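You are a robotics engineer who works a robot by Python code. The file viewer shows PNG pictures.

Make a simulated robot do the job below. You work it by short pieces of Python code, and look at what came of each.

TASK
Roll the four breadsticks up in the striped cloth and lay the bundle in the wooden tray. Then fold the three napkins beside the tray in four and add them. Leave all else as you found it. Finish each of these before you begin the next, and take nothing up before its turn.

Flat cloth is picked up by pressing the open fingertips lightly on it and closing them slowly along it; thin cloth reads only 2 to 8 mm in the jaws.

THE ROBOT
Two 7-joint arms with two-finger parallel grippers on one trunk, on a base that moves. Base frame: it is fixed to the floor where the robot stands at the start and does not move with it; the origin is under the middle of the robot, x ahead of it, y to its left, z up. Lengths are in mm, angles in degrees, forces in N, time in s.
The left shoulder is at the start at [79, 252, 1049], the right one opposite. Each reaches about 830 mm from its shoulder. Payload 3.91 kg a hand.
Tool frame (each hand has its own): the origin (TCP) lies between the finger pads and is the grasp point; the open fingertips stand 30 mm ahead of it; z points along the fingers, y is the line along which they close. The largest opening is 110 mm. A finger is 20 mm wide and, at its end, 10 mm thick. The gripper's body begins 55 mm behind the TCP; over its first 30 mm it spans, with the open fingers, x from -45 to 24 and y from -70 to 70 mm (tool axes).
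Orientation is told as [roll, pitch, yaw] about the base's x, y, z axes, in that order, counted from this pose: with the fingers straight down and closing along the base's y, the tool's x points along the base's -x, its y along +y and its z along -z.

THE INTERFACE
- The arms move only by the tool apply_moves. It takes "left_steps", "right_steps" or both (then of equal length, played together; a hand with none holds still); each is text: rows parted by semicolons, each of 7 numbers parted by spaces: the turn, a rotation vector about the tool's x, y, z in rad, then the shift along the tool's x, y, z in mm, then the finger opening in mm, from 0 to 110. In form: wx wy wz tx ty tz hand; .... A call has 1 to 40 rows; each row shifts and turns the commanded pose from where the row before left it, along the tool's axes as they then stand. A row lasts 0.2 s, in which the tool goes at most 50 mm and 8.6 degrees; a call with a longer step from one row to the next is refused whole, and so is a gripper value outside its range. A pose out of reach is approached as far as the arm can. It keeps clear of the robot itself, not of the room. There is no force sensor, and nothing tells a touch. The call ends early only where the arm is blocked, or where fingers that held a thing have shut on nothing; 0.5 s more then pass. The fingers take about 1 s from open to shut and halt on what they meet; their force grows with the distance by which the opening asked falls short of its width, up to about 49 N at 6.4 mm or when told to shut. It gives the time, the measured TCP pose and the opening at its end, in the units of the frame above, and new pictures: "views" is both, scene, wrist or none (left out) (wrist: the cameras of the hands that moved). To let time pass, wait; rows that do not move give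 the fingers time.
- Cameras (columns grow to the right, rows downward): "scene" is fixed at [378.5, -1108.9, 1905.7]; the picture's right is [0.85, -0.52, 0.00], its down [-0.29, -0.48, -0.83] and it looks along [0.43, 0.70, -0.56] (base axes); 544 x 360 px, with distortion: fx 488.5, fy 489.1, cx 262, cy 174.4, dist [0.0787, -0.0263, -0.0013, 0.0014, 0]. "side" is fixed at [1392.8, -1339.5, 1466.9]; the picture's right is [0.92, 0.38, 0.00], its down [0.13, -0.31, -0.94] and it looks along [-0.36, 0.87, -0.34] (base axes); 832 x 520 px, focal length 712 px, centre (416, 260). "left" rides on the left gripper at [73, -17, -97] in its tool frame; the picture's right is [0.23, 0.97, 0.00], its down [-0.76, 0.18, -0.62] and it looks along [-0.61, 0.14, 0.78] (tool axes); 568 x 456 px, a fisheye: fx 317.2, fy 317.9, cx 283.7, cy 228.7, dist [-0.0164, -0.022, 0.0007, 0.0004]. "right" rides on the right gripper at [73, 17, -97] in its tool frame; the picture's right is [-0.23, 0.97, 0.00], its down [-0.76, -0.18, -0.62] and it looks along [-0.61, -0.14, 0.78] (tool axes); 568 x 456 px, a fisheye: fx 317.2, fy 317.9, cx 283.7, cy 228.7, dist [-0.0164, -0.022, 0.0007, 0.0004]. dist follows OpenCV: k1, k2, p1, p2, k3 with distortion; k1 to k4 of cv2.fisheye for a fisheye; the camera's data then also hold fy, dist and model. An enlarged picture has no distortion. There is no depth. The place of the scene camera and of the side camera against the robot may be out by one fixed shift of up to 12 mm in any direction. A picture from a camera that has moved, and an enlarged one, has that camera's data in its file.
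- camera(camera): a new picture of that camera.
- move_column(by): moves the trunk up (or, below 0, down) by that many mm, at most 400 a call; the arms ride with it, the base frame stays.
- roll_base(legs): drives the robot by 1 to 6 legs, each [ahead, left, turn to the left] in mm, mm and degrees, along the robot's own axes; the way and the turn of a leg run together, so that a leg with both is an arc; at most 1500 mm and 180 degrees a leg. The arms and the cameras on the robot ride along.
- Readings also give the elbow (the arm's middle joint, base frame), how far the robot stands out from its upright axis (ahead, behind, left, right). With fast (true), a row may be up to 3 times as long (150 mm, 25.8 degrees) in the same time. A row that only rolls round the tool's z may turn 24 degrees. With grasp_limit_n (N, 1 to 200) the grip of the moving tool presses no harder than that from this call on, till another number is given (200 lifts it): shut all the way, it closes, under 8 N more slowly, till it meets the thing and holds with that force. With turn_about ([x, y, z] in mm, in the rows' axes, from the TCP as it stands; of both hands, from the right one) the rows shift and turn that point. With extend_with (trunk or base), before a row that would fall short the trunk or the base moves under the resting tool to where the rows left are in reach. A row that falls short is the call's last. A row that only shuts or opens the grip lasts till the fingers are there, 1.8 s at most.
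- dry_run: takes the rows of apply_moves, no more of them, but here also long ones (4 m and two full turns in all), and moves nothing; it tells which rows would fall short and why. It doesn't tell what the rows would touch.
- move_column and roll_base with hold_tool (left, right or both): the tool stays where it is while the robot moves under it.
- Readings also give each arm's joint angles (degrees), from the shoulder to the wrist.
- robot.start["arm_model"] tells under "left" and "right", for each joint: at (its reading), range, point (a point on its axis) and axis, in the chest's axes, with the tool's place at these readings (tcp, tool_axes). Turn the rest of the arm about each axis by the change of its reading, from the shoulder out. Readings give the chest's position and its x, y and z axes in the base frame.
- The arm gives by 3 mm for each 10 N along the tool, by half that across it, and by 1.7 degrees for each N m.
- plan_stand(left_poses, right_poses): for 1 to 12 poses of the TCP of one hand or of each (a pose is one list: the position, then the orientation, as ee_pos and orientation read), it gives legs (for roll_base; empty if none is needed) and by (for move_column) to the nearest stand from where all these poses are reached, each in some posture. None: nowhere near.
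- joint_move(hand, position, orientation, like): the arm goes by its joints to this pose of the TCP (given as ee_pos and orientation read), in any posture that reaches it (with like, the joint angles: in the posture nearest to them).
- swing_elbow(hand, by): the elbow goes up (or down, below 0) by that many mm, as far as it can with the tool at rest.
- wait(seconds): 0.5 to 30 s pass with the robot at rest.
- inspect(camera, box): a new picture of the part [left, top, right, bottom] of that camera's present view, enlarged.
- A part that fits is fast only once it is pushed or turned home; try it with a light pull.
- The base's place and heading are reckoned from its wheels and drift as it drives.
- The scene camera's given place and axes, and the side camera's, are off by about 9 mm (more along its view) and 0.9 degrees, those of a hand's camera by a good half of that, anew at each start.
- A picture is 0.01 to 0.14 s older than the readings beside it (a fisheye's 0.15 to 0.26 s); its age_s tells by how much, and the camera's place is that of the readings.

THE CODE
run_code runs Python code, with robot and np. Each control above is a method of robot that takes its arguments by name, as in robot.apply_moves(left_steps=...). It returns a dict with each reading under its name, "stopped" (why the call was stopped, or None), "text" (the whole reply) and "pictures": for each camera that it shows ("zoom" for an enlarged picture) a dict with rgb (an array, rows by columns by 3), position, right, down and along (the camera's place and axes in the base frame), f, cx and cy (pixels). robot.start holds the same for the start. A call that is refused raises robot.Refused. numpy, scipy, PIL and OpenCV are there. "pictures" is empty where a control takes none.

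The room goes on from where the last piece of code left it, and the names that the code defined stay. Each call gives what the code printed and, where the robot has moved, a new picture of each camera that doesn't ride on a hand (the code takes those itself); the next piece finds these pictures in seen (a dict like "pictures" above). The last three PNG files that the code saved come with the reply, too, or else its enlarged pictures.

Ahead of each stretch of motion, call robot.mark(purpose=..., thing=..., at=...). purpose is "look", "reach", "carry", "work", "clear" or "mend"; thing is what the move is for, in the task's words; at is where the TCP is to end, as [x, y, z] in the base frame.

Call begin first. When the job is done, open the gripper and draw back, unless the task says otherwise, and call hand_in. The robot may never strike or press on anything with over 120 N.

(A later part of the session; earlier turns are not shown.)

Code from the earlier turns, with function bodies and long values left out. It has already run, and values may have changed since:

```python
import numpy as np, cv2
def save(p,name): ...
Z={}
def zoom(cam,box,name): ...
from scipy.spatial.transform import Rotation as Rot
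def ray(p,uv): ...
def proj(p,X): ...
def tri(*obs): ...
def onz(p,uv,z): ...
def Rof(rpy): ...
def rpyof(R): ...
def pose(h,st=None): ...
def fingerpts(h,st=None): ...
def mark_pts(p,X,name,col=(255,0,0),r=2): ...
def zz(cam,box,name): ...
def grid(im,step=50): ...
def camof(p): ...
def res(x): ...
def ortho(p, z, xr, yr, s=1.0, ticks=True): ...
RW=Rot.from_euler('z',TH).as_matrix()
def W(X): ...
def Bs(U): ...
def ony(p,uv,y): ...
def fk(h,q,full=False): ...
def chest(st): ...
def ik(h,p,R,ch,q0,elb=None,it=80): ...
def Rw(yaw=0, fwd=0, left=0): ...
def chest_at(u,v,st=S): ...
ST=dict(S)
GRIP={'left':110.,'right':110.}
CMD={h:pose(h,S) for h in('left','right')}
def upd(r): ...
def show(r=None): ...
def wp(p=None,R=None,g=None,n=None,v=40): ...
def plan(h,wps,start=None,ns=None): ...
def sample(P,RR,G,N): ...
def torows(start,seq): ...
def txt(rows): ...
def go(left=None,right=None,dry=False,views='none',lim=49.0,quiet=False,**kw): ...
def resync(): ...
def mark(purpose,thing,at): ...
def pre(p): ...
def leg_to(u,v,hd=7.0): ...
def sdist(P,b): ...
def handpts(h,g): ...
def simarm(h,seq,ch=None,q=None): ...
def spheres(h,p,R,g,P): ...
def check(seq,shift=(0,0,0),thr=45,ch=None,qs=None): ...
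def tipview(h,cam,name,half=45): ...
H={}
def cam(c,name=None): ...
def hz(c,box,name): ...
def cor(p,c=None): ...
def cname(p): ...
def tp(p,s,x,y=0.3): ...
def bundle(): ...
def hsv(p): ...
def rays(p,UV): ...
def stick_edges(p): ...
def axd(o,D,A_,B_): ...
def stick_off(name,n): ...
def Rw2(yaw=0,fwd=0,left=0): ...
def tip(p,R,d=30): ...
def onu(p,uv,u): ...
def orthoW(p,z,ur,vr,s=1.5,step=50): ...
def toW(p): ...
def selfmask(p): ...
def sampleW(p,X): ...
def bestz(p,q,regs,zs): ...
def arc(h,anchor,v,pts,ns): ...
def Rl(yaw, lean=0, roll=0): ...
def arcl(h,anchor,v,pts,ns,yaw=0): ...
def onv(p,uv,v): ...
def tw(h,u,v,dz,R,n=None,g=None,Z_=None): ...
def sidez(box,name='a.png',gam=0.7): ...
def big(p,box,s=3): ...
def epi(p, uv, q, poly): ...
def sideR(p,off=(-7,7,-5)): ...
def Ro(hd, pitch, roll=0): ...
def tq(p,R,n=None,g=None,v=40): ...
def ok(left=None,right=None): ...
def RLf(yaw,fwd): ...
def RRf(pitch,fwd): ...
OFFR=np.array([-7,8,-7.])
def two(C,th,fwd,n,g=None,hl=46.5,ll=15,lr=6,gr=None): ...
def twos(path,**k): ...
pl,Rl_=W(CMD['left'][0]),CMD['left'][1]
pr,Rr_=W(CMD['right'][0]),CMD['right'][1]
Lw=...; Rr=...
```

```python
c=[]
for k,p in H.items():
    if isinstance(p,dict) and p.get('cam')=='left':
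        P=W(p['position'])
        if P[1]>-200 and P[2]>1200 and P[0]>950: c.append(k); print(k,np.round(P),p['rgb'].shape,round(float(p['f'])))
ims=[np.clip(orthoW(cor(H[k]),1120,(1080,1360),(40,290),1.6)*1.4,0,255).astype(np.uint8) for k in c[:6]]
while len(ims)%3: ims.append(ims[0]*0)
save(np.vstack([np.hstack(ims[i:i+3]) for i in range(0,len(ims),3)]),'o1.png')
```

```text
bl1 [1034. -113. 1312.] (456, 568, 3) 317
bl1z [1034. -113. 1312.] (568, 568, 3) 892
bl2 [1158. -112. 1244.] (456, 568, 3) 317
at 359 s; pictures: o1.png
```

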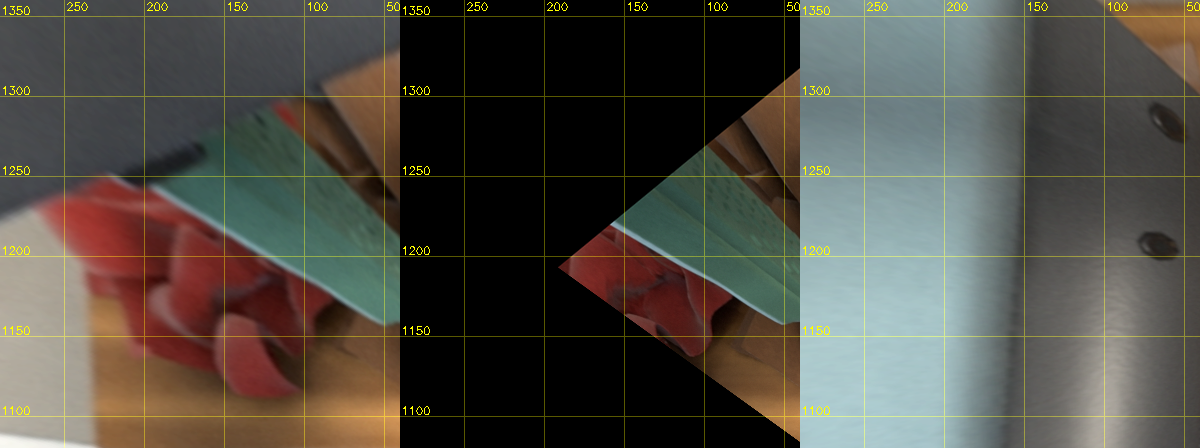

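```python
l0,r0=two((1121,-352,1190),-90,11,2,0,hl=49)
Lw=[l0, tq((1112,-215,1225),Rl(-62,10),4,15), tq((1110,-85,1238),Rl(-22,12),6,45), tq((1116,35,1235),Rl(12,15),6,80), tq((1128,100,1222),Rl(28,16),6,90)]
Rr=[r0, tq((1078,-440,1215),Rl(-235,0),4,10), tq((1000,-490,1195),Rl(-178,-8),6,20), tq((962,-500,1115),Ro(66,52),7,30), tq((930,-478,1060),Ro(80,14),6,34)]
if ok(Lw,Rr):
    mark('reach','red napkin',Lw[-1]['p']); go(left=Lw,right=Rr)
    pL=cam('left','rl1'); s=sidez([490,140,700,320],'a.png'); save(np.clip(orthoW(cor(pL),1120,(1060,1370),(20,300),2.6)*1.3,0,255).astype(np.uint8),'o1.png')
```

```text
dry 29 rows: every row is in reach
left maxerr 0.5 end q [ 105.   53.  -70.   65.   73. -104.   36.] elb [ 797.   98. 1301.] {'trayF/finger': (25, 0), 'trayL/finger': (33, 0)}
right maxerr 0.5 end q [ 60.  64. -76. 126. -47.  20. -70.] elb [ 722. -941. 1161.] {'shelf/finger': (43, 0), 'trayF/finger': (18, 0)}
between arms (29, 0, 'body', 'body')
29 rows
left tcp [1120.8   97.  1250.1] z [ 24.  13. -96.] y [-47.  88.   0.] w 90.0 elb [ 795.    99.8 1306. ] q [ 108.   54.  -74.   66.   75. -102.   36.] err [ 0.1  0.9 -0.7]
right tcp [ 925.  -507.2 1065.3] z [ 17.  96. -24.] y [ 98. -17.  -0.] w 33.8 elb [ 725.5 -942.4 1165.9] q [ 63.  64. -79. 126. -45.  19. -73.] err [ 0.  -0.5 -2. ]
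t 365.3 chest [ 560.9 -403.2 1260.9] 7.6 col [-512.0, 2.0]
at 365 s; pictures: scene, side, rl1.png, a.png, o1.png
```

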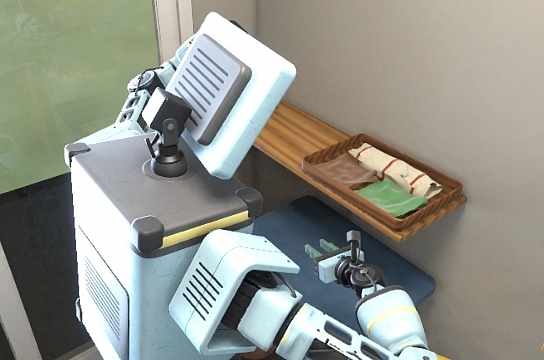

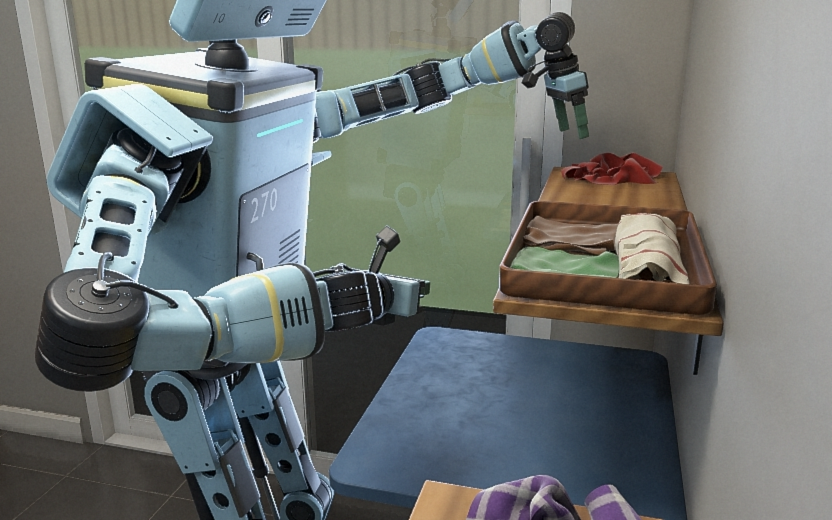

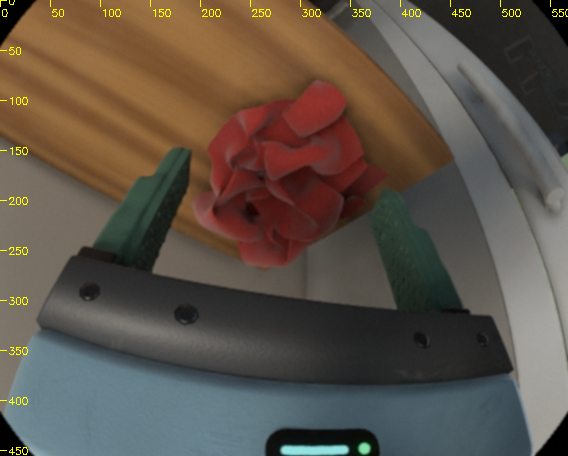

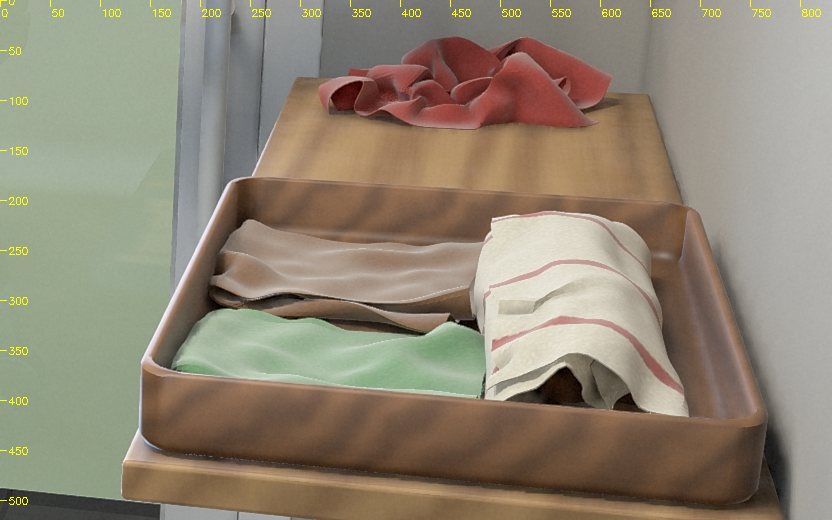

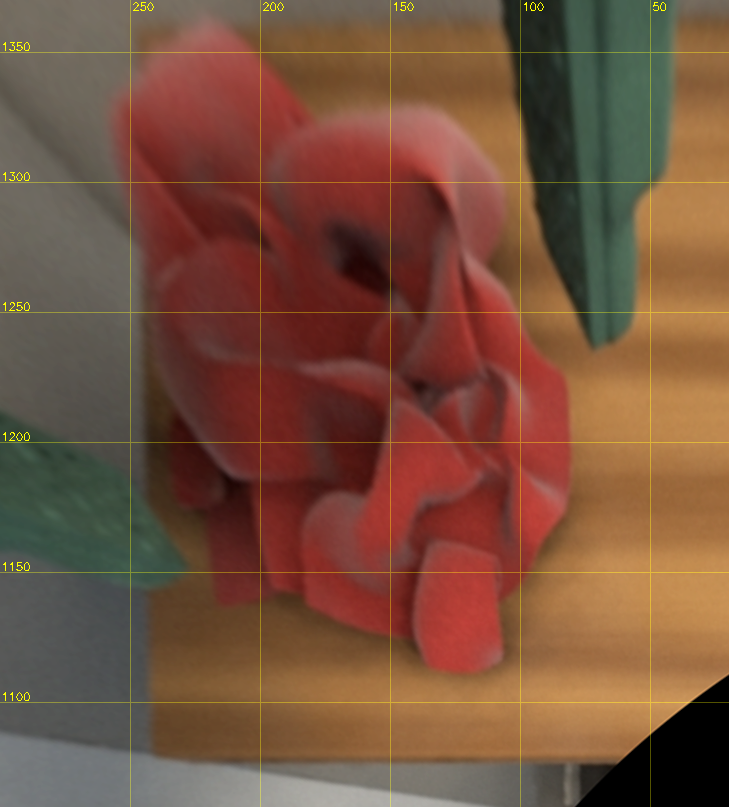

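```python
q=hz('left',[185,70,395,280],'rl1z'); save(grid(np.clip((q['rgb']/255.)**0.8*320,0,255).astype(np.uint8)),'b.png')
q2=hz('left',[300,110,400,230],'rl1y'); save(grid(np.clip((q2['rgb']/255.)**0.8*350,0,255).astype(np.uint8)),'c.png')
s=sidez([555,140,670,195],'a.png')
```

```text
at 365 s; pictures: b.png, c.png, a.png
```

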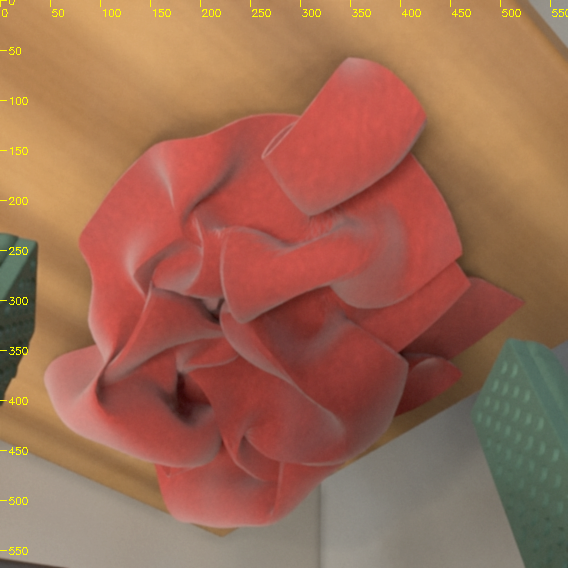

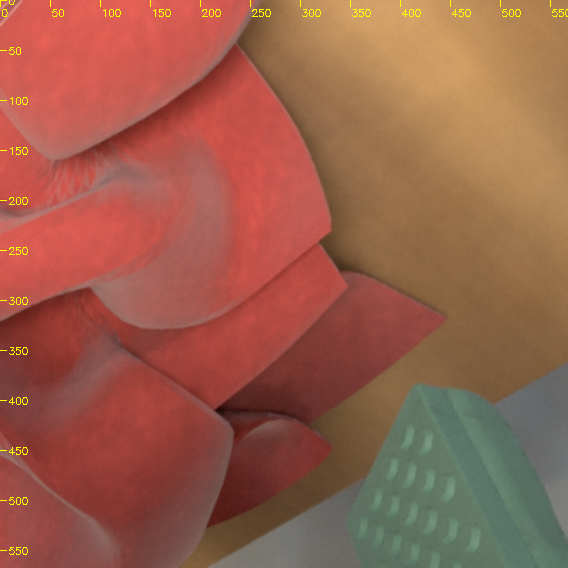

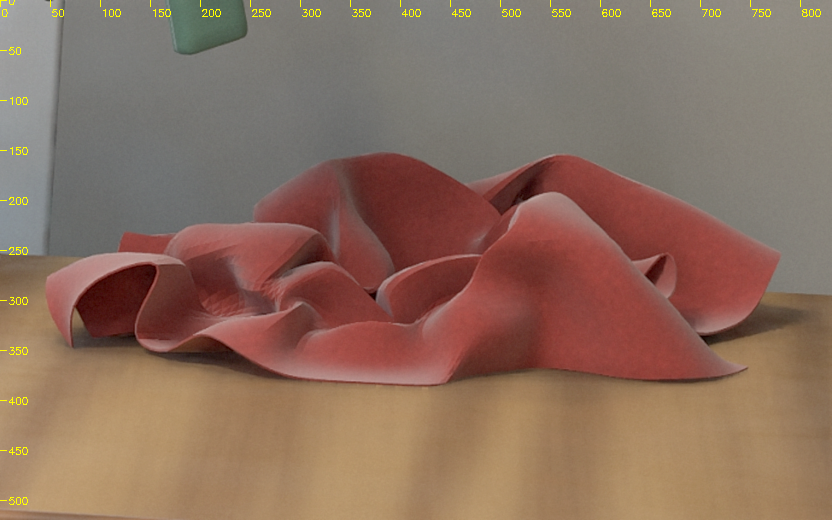

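```python
for nm,a,b in[('front top',(47,280),(347,58)),('back top',(157,264),(262,155)),('back left',(185,268),(310,215)),('pleat',(137,335),(285,114)),('edge',(443,384),(80,240)),('front left',(90,257),(426,118))]:
    X,e=tri((s,a),(cor(q),b)); print(nm,np.round(W(X)),e)
print('tip',np.round(W(onz(s,(72,347),1115))),np.round(W(onz(s,(90,337),1115))))
q3=hz('left',[275,70,360,150],'rl1x'); save(grid(np.clip((q3['rgb']/255.)**0.8*320,0,255).astype(np.uint8)),'c.png')
s4=sidez([555,158,600,186],'a.png')
```

```text
front top [1113.  102. 1137.] [2.0, 2.0]
back top [1145.  102. 1144.] [2.7, 2.7]
back left [1154.  127. 1138.] [2.2, 2.2]
pleat [1142.  106. 1121.] [1.5, 1.5]
edge [1233.   86. 1114.] [3.0, 3.0]
front left [1118.  131. 1137.] [8.9, 8.9]
tip [1123.  113. 1115.] [1128.  129. 1115.]
at 365 s; pictures: c.png, a.png
```

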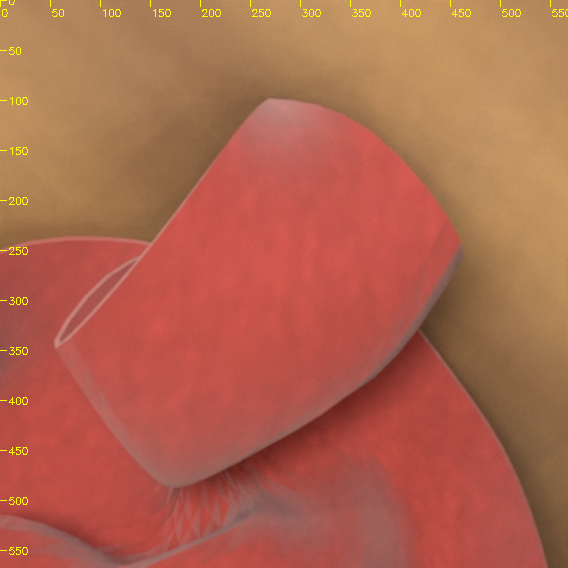

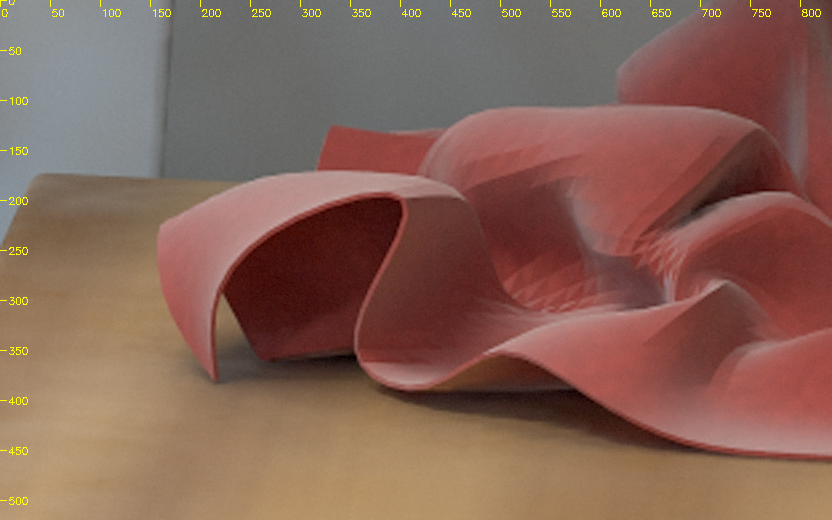

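```python
RP=Rl(90,3)
Lw=[tq((1120,104,1185),Rl(62,9),4,55), tq((1113,109,1153),RP,4,34)]
if ok(Lw):
    mark('reach','red napkin',tip((1123,109,1116),RP)); go(left=Lw)
    pL=cam('left','rl2'); s=sidez([545,145,605,190],'a.png'); q=hz('left',[190,70,390,250],'z1'); save(grid(np.clip((q['rgb']/255.)**0.8*320,0,255).astype(np.uint8)),'b.png')
```

```text
dry 9 rows: every row is in reach
left maxerr 0.4 end q [ 102.   49.  -73.   53.   77. -108.   92.] elb [ 818.   82. 1284.] {'shelf/finger': (40, 8)}
between arms (460, 8, 'upper', 'finger')
9 rows
left tcp [1112.8  107.3 1181.4] z [  -0.    5. -100.] y [-100.   -1.    0.] w 34.0 elb [ 817.2   82.  1283. ] q [ 101.   49.  -72.   53.   76. -108.   92.] err [-0.2 -0.1 -1.6]
right tcp [ 924.5 -506.8 1065.2] z [ 17.  96. -25.] y [ 99. -17.  -0.] w 33.8 elb [ 725.5 -942.4 1165.9] q [ 63.  64. -79. 126. -45.  19. -73.] err [-0.4 -0.2 -2.1]
t 367.5 chest [ 560.3 -403.4 1261. ] 7.4 col [-512.0, 2.0]
at 367 s; pictures: scene, side, rl2.png, a.png, b.png
```

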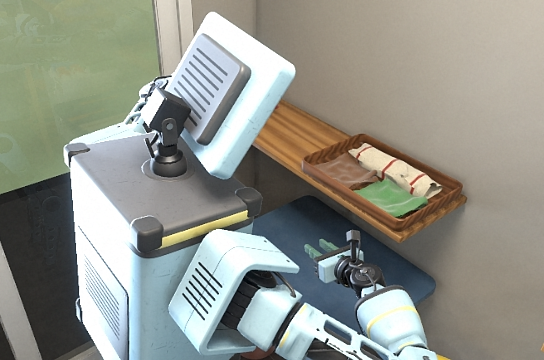

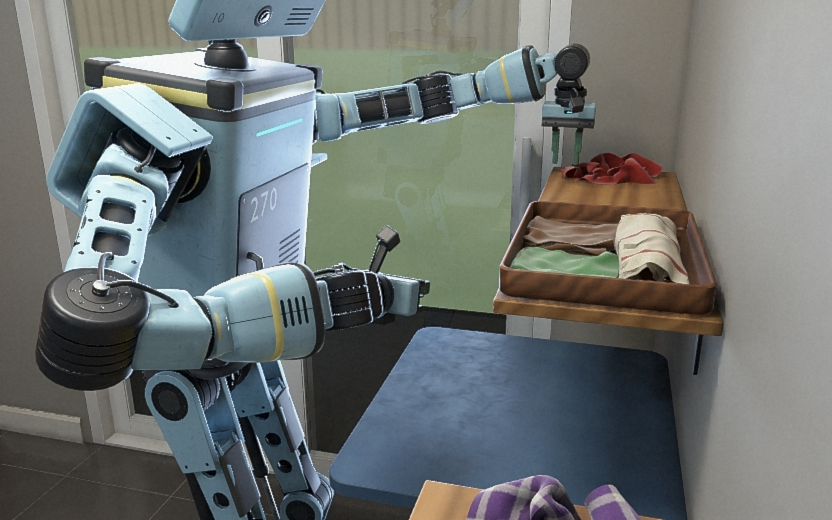

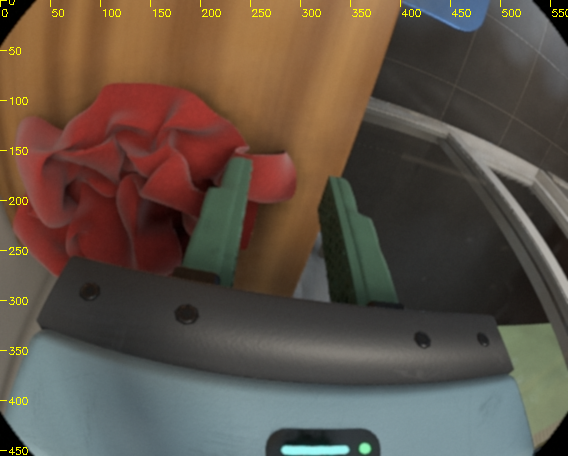

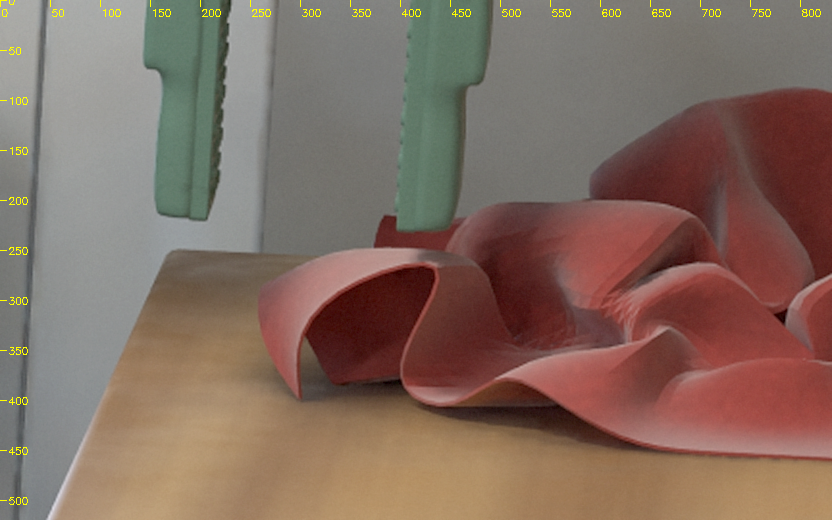

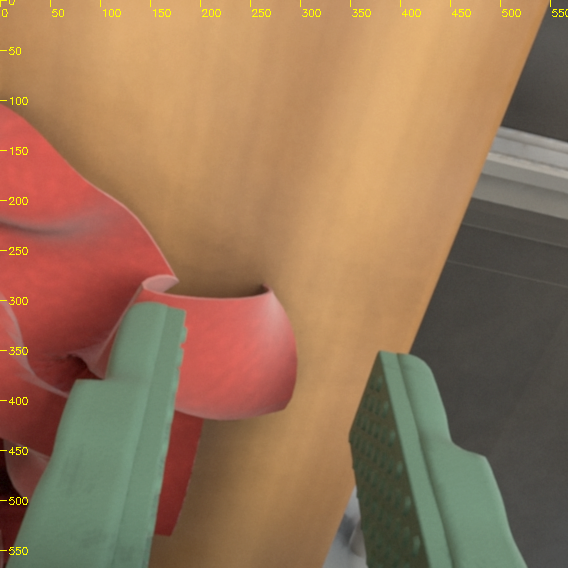

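```python
Lw=[tq((1104,110,1149),RP,1,34), tq((1104.5,110,1139),RP,1,34), tq((1113,110,1123),RP,2,34), tq((1115,110,1116),RP,2,34)]
mark('reach','red napkin',Lw[-1]['p']); go(left=Lw)
pL=cam('left','rl2'); s=sidez([545,150,605,192],'a.png'); q=hz('left',[190,90,390,250],'z1'); save(grid(np.clip((q['rgb']/255.)**0.8*320,0,255).astype(np.uint8)),'b.png')
```

```text
6 rows
left tcp [1114.   108.4 1147.1] z [   1.    5. -100.] y [-100.   -0.   -1.] w 34.0 elb [ 813.5   87.6 1265.9] q [  97.   50.  -72.   55.   76. -104.   93.] err [-1.   0.   1.1]
right tcp [ 924.1 -507.  1065.2] z [ 17.  96. -24.] y [ 99. -17.  -0.] w 33.8 elb [ 725.7 -941.5 1166.1] q [ 63.  64. -79. 126. -45.  19. -73.] err [-0.8 -0.3 -2.1]
t 369.2 chest [ 559.7 -403.6 1261. ] 7.4 col [-512.0, 2.0]
at 369 s; pictures: scene, side, rl2.png, a.png, b.png
```

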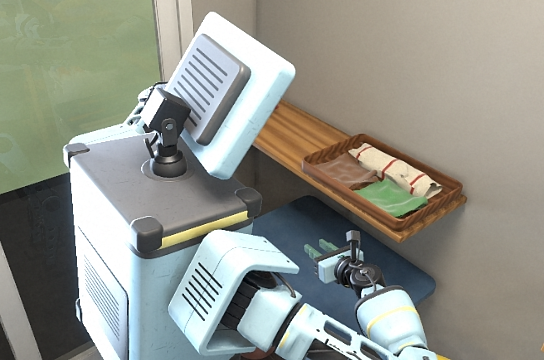

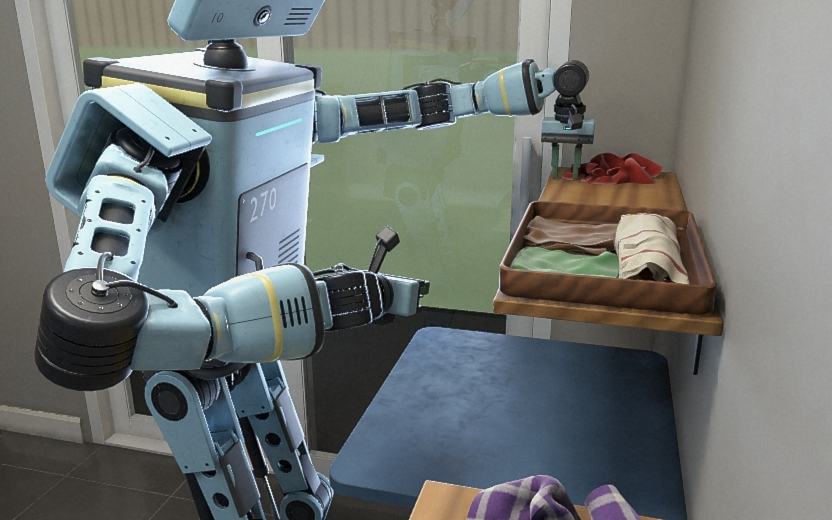

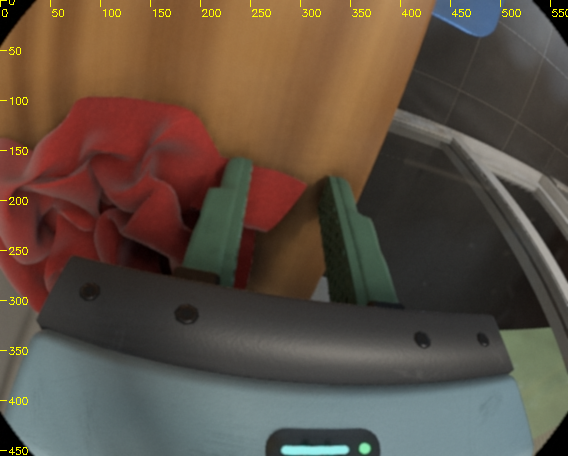

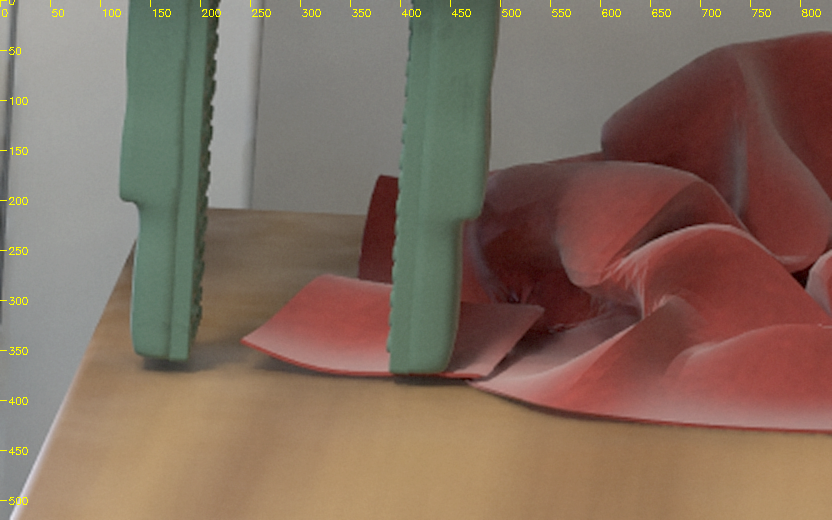

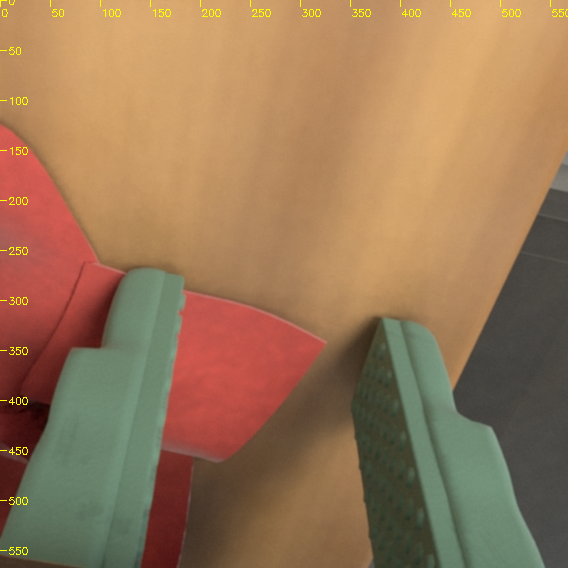

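```python
GRIP['left']=34
mark('work','red napkin',tip((1131,110,1116),RP)); go(left=[tq((1124.5,110,1116),RP,5,15)])
pL=cam('left','rl2'); s=sidez([545,150,605,192],'a.png')
```

```text
5 rows
left tcp [1123.1  108.9 1146.6] z [   0.    5. -100.] y [-100.   -0.   -0.] w 14.5 elb [ 823.7   77.3 1268. ] q [  98.   48.  -72.   51.   75. -104.   91.] err [-1.4  0.5  0.6]
right tcp [ 924.2 -506.8 1065.5] z [ 17.  96. -24.] y [ 99. -17.  -0.] w 33.8 elb [ 725.7 -941.5 1166.1] q [ 63.  64. -79. 126. -45.  19. -72.] err [-0.7 -0.1 -1.8]
t 370.3 chest [ 559.9 -403.4 1260.9] 7.4 col [-512.0, 2.0]
at 370 s; pictures: scene, side, rl2.png, a.png
```

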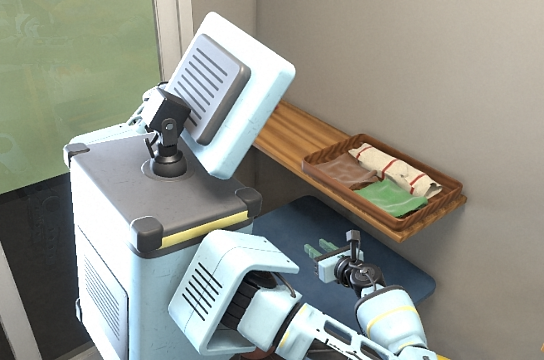

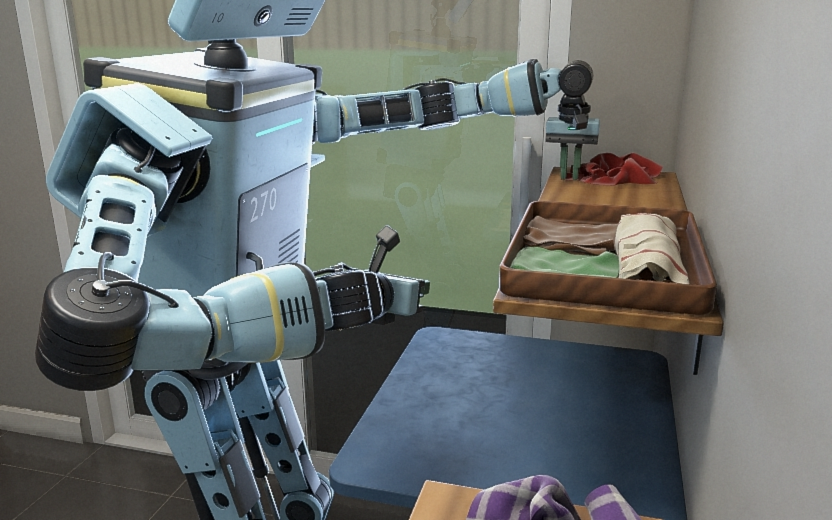

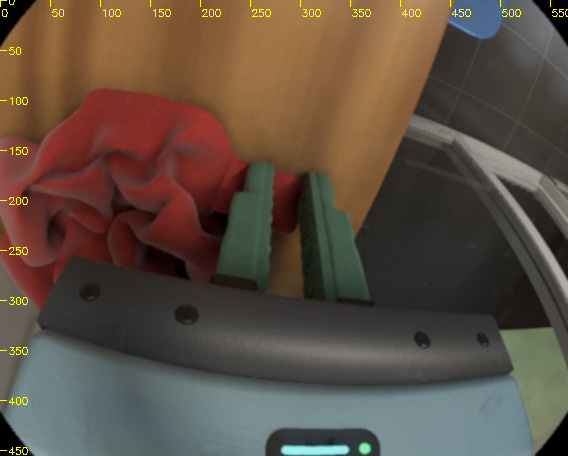

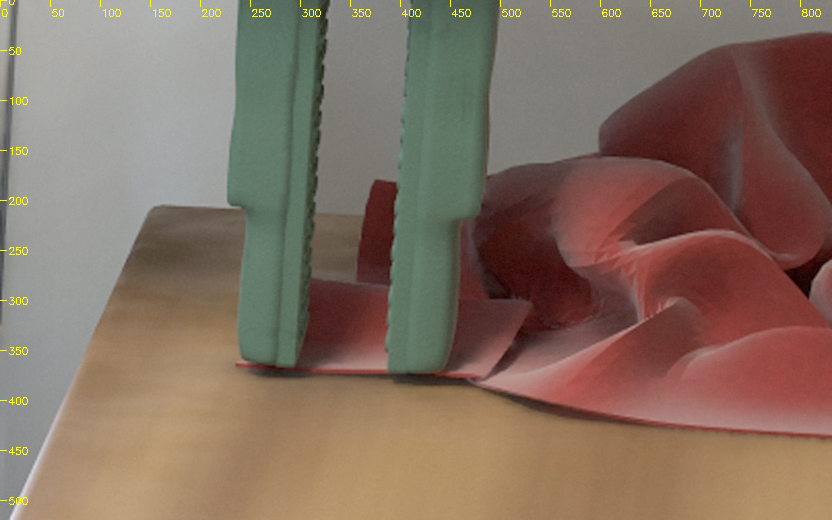

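```python
def edgepose(Qu,Qz,g,phi,n):
    T=RW@Rot.from_euler('y',-phi,degrees=True).as_matrix()@RW.T; a=np.radians(phi)
    return tq(np.array([Qu,110,Qz])-(g/2)*np.array([np.cos(a),0,np.sin(a)]),T@RP,n,g)
GRIP['left']=15
Lw=[edgepose(1120,1116,28,0,2),edgepose(1100,1116,38,1,2),edgepose(1084,1115.6,40,8,2),edgepose(1082,1114.8,40,22,2)]
if ok(Lw):
    mark('mend','red napkin',Lw[-1]['p']); go(left=Lw)
    pL=cam('left','rl2'); s=sidez([525,150,595,198],'a.png')
```

```text
dry 8 rows: every row is in reach
left maxerr 0.4 end q [ 85.  76. -66.  95.  78. -82. 109.] elb [ 687.  165. 1247.] {'shelf/finger': (2, 7)}
between arms (459, 0, 'upper', 'finger')
8 rows
left tcp [1052.   108.9 1138.4] z [ 38.   6. -92.] y [-92.  -0. -38.] w 41.1 elb [ 686.2  165.5 1250.2] q [ 87.  76. -68.  95.  79. -82. 109.] err [-0.2  0.5  3.3]
right tcp [ 924.2 -506.9 1065.3] z [ 17.  96. -24.] y [ 99. -17.  -0.] w 33.8 elb [ 725.7 -941.5 1166.1] q [ 63.  64. -79. 126. -45.  19. -72.] err [-0.7 -0.2 -2. ]
t 372.4 chest [ 560.2 -403.7 1260.9] 7.5 col [-512.0, 2.0]
at 372 s; pictures: scene, side, rl2.png, a.png
```

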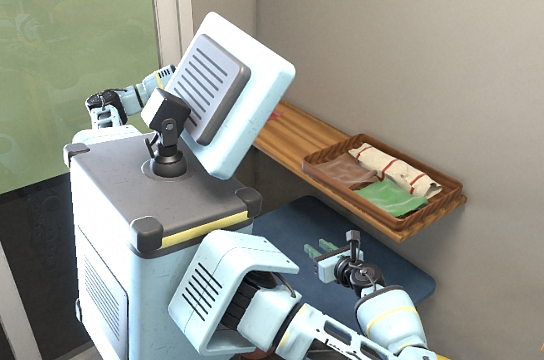

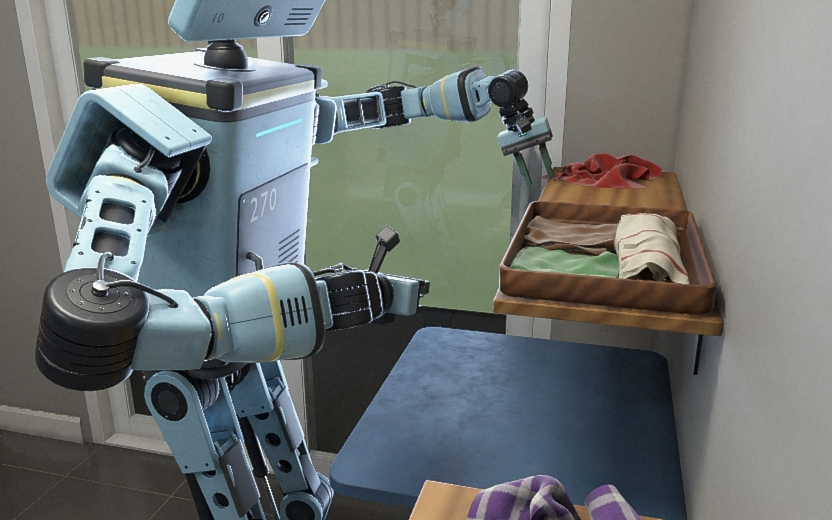

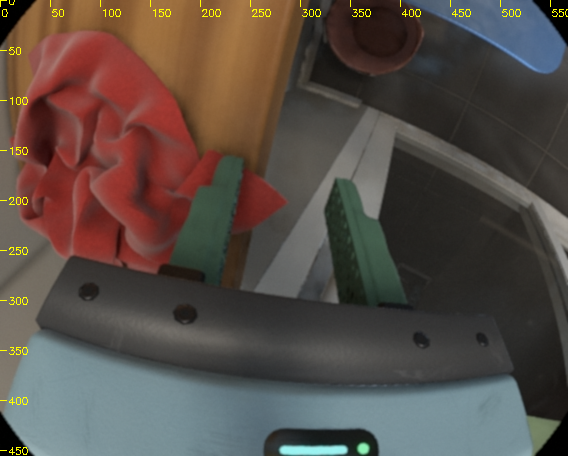

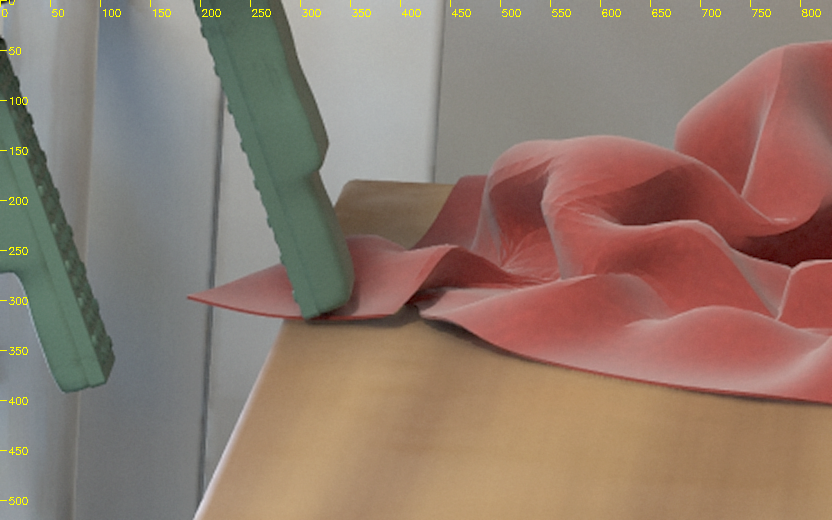

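```python
GRIP['left']=41
Lw=[edgepose(1081.5,1115.8,20,22,4),edgepose(1081,1116.5,0,22,4),edgepose(1081,1116.5,0,22,1)]
mark('work','red napkin',Lw[-1]['p']); r=go(left=Lw)
pL=cam('left','rl2'); s=sidez([525,150,595,198],'a.png')
```

```text
9 rows
left tcp [1067.4  108.6 1145.7] z [ 38.   5. -92.] y [-93.   0. -38.] w 1.3 elb [ 702.8  159.6 1250. ] q [ 88.  73. -68.  91.  78. -83. 107.] err [-2.4  0.2  1.4]
right tcp [ 923.6 -506.9 1066. ] z [ 16.  96. -24.] y [ 99. -17.  -0.] w 33.8 elb [ 725.7 -941.5 1166.1] q [ 63.  64. -79. 126. -45.  19. -72.] err [-1.3 -0.3 -1.3]
t 374.3 chest [ 559.3 -403.9 1260.8] 7.5 col [-512.0, 2.0]
at 374 s; pictures: scene, side, rl2.png, a.png
```

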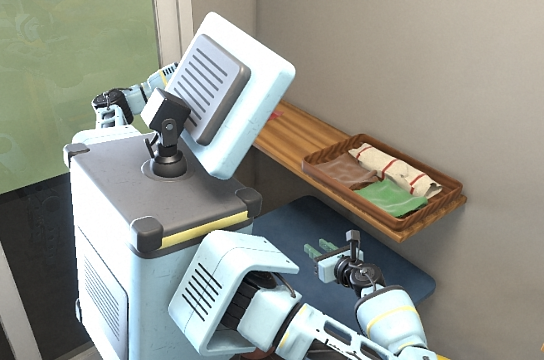

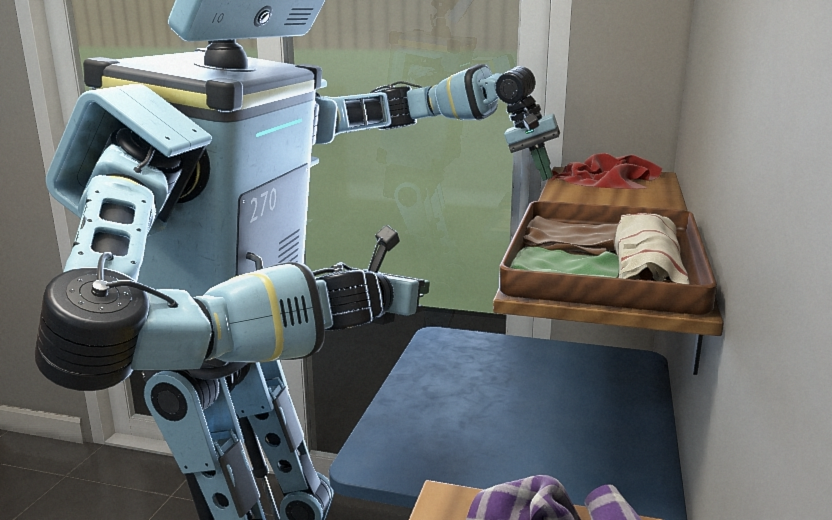

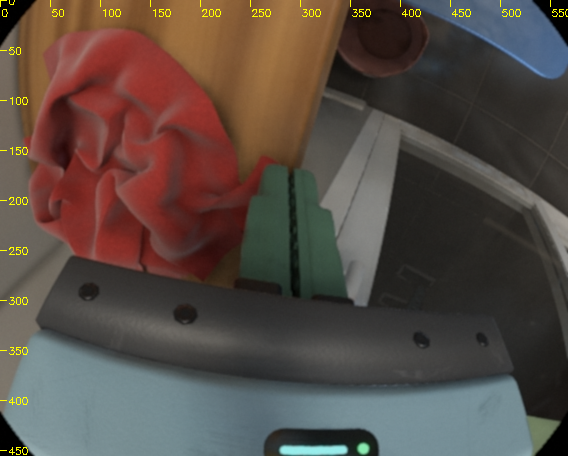

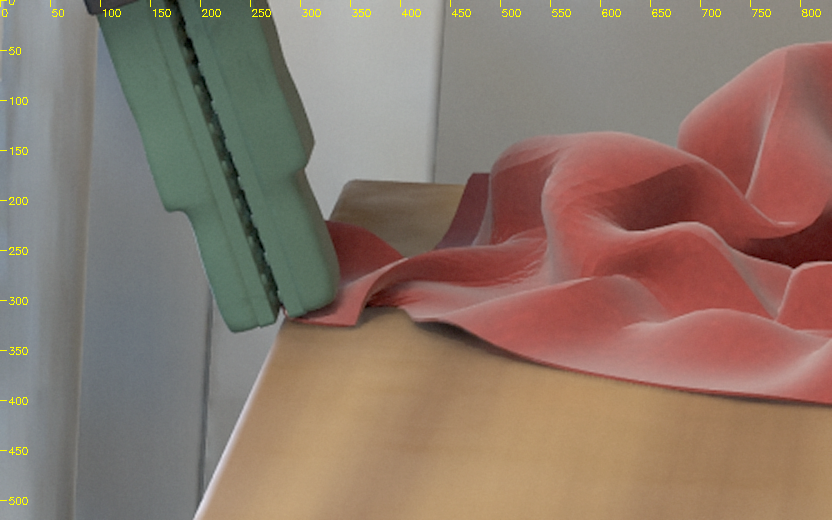

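```python
Lw=[tq((1076,106,1185),RLf(82,22),3,0),tq((1055,70,1315),RLf(50,26),5,0),tq((1005,-50,1400),RLf(0,30),7,0),tq((972,-205,1365),RLf(-55,24),7,0),tq((965,-295,1290),RLf(-98,14),6,0)]
if ST['left_gripper_width']>1 and ok(Lw):
    mark('carry','red napkin',Lw[-1]['p']); go(left=Lw)
pR=cam('right','rr1'); pL=cam('left','rl3'); s=sidez([370,100,540,330],'a.png'); p=zz('scene',[235,110,345,260],'sc'); save(grid(p['rgb']),'b.png'); sc=cor(p)
```

```text
dry 28 rows: every row is in reach
left maxerr 0.0 end q [ 116.   27.  -67.  105.  101. -112.  -18.] elb [ 867.  -22. 1366.] {'shelf/finger': (24, 0)}
between arms (279, 27, 'finger', 'finger')
28 rows
left tcp [ 957.1 -294.5 1317.9] z [ 24.   0. -97.] y [ 96. -14.  24.] w 1.2 elb [ 843.4   -8.7 1406.9] q [ 126.   30.  -80.  105.  107. -103.  -20.] err [-0.6  0.5 -1.2]
right tcp [ 924.5 -506.3 1065.8] z [ 16.  96. -25.] y [ 99. -17.  -0.] w 33.8 elb [ 725.7 -941.5 1166.1] q [ 63.  64. -79. 126. -45.  19. -72.] err [-0.5  0.3 -1.5]
t 380.4 chest [ 560.9 -403.2 1260.8] 7.6 col [-512.0, 2.0]
at 382 s; pictures: scene, side, rl3.png, a.png, b.png
```

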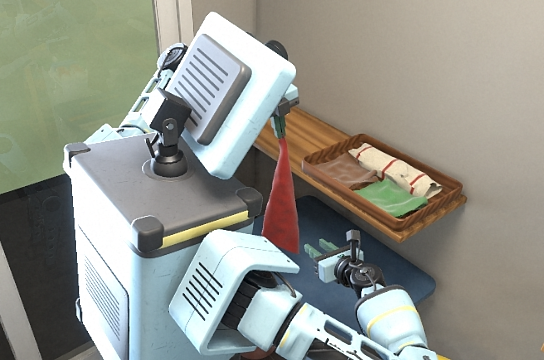

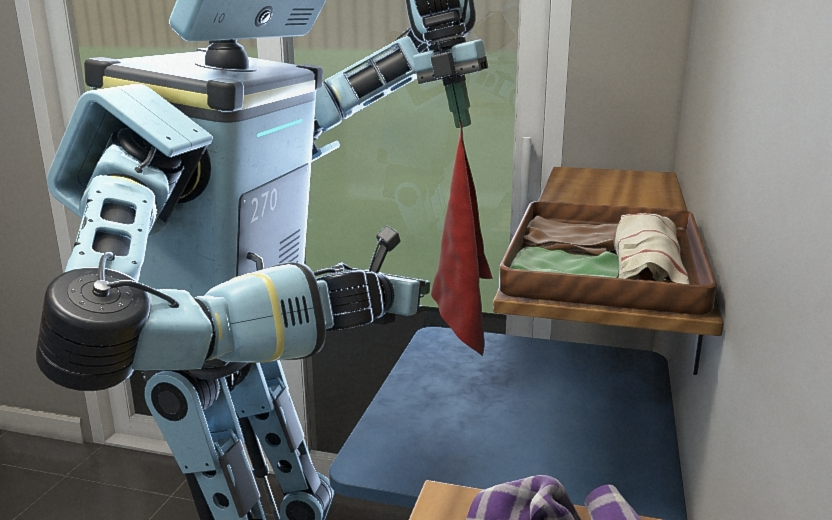

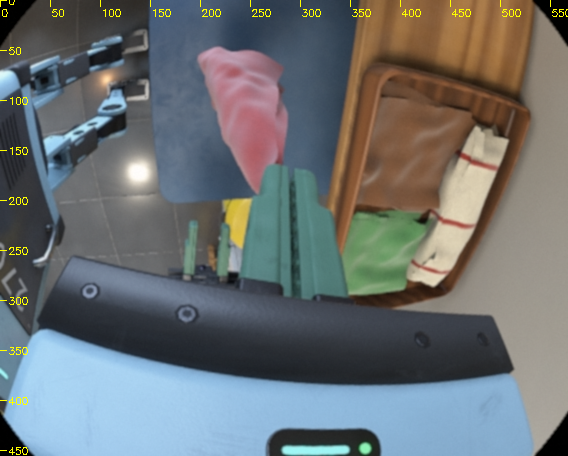

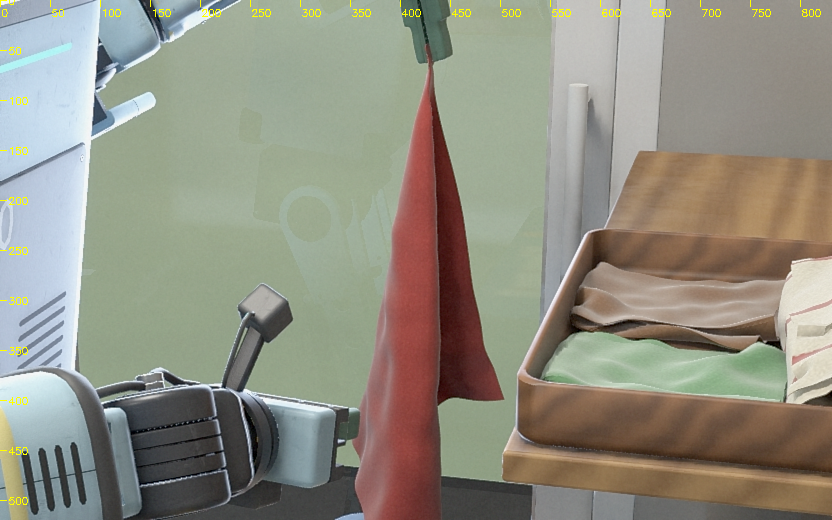

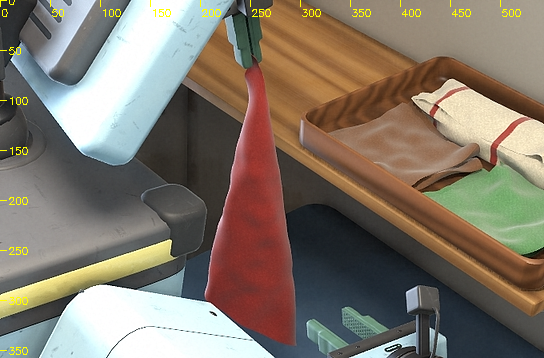

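```python
s=sidez([400,225,530,370],'a.png'); save(grid(pR['rgb']),'b.png'); q=hz('left',[180,30,340,200],'z1'); save(grid(q['rgb']),'c.png')
```

```text
at 385 s; pictures: a.png, b.png, c.png
```

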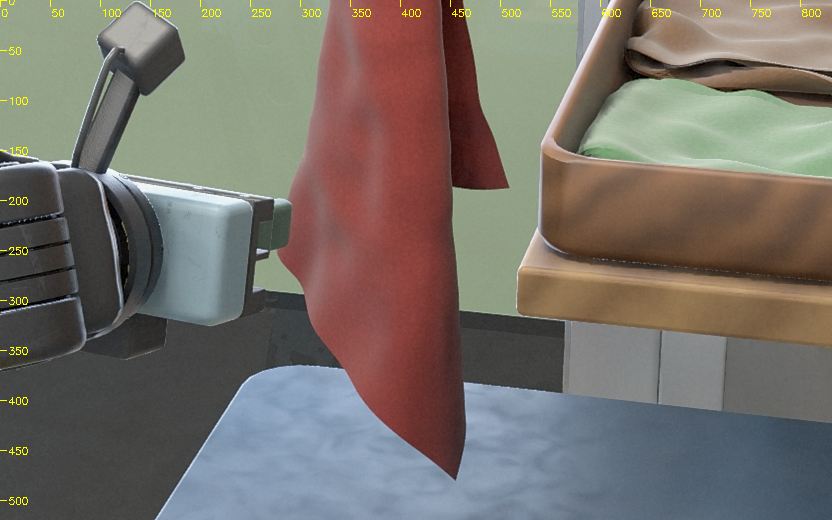

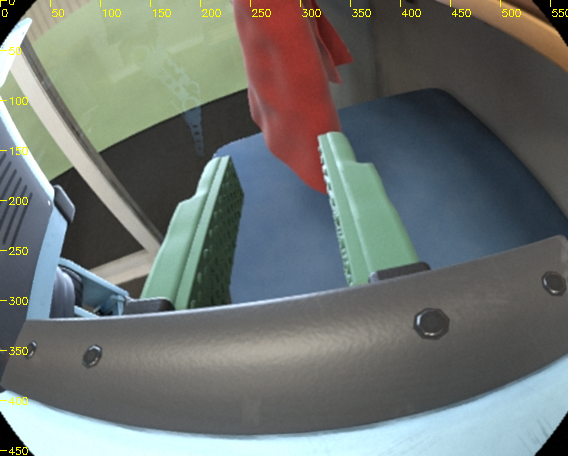

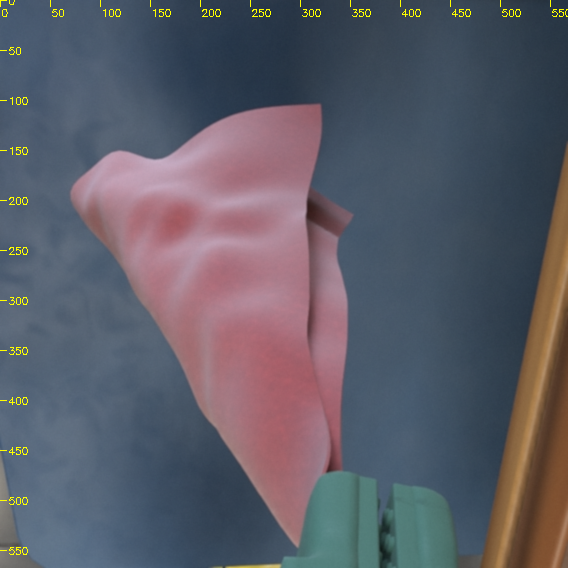

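```python
q2=hz('right',[280,0,380,110],'z2'); save(grid(np.clip((q2['rgb']/255.)**0.8*320,0,255).astype(np.uint8)),'b.png')
sR=sideR(Z['zz1'])
for b in[(352,62),(341,81)]:
    X,e=tri((sR,(509,189)),(cor(pR),b)); print('R',b,np.round(W(X)-OFFR),e)
for b in[(321,104),(352,214),(337,237),(72,190)]:
    for a in[(509,189),(456,480),(279,255)]:
        X,e=tri((s,a),(cor(q),b)); 
        if e[0]<8: print('L',b,a,np.round(W(X)),e)
def toL(p):
    q_=dict(cor(p)); q_['position']=q_['position']-Bs(OFFR); return q_
for a in[(352,62),(341,81),(328,193)]:
    for b in[(321,104),(352,214),(337,237)]:
        X,e=tri((toL(pR),a),(cor(q),b)); print('RL',a,b,np.round(W(X)),e)
```

```text
R (352, 62) [1030. -330. 1028.] [2.7, 2.7]
R (341, 81) [1024. -315. 1013.] [12.0, 12.0]
L (321, 104) (509, 189) [1015. -260. 1001.] [5.3, 5.3]
L (352, 214) (509, 189) [1024. -299. 1017.] [1.8, 1.8]
L (337, 237) (509, 189) [1021. -307. 1019.] [5.8, 5.8]
L (72, 190) (279, 255) [ 905. -303.  970.] [2.0, 2.0]
RL (352, 62) (321, 104) [1031. -267.  993.] [20.9, 20.9]
RL (352, 62) (352, 214) [1032. -302. 1010.] [8.1, 8.1]
RL (352, 62) (337, 237) [1026. -312. 1015.] [9.9, 9.9]
RL (341, 81) (321, 104) [1026. -266.  972.] [11.1, 11.1]
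RL (341, 81) (352, 214) [1026. -303.  994.] [1.2, 1.2]
RL (341, 81) (337, 237) [1021. -313.  999.] [1.0, 1.0]
RL (328, 193) (321, 104) [1019. -279.  818.] [25.7, 25.7]
RL (328, 193) (352, 214) [1019. -328.  876.] [35.7, 35.7]
RL (328, 193) (337, 237) [1013. -338.  886.] [31.5, 31.5]
at 385 s; pictures: b.png
```

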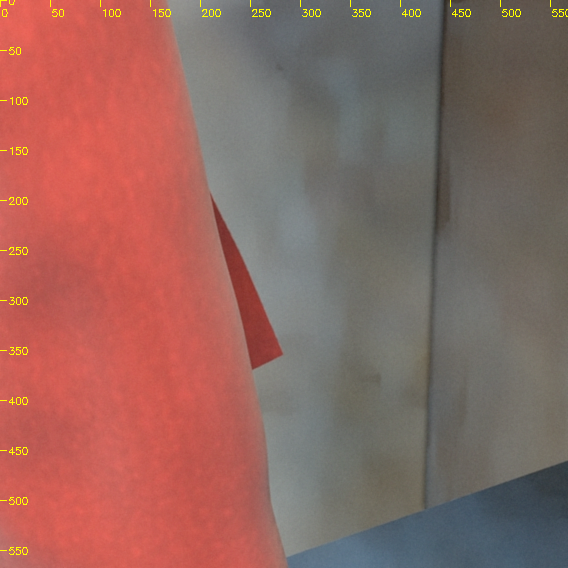

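```python
import time
time.sleep(3)
pR=cam('right'); pL=cam('left'); s=sidez([400,200,530,370],'a.png'); pR2=cam('right'); pL2=cam('left')
print(np.abs(pR['rgb'][:200,200:400].astype(int)-pR2['rgb'][:200,200:400]).mean(),np.abs(pL['rgb'][:200,150:350].astype(int)-pL2['rgb'][:200,150:350]).mean())
save(np.hstack([big(pR2,[210,0,400,220],2.5),big(pL2,[170,0,360,220],2.5)]),'b.png')
```

```text
1.6258 8.844916666666666
at 385 s; pictures: a.png, b.png
```

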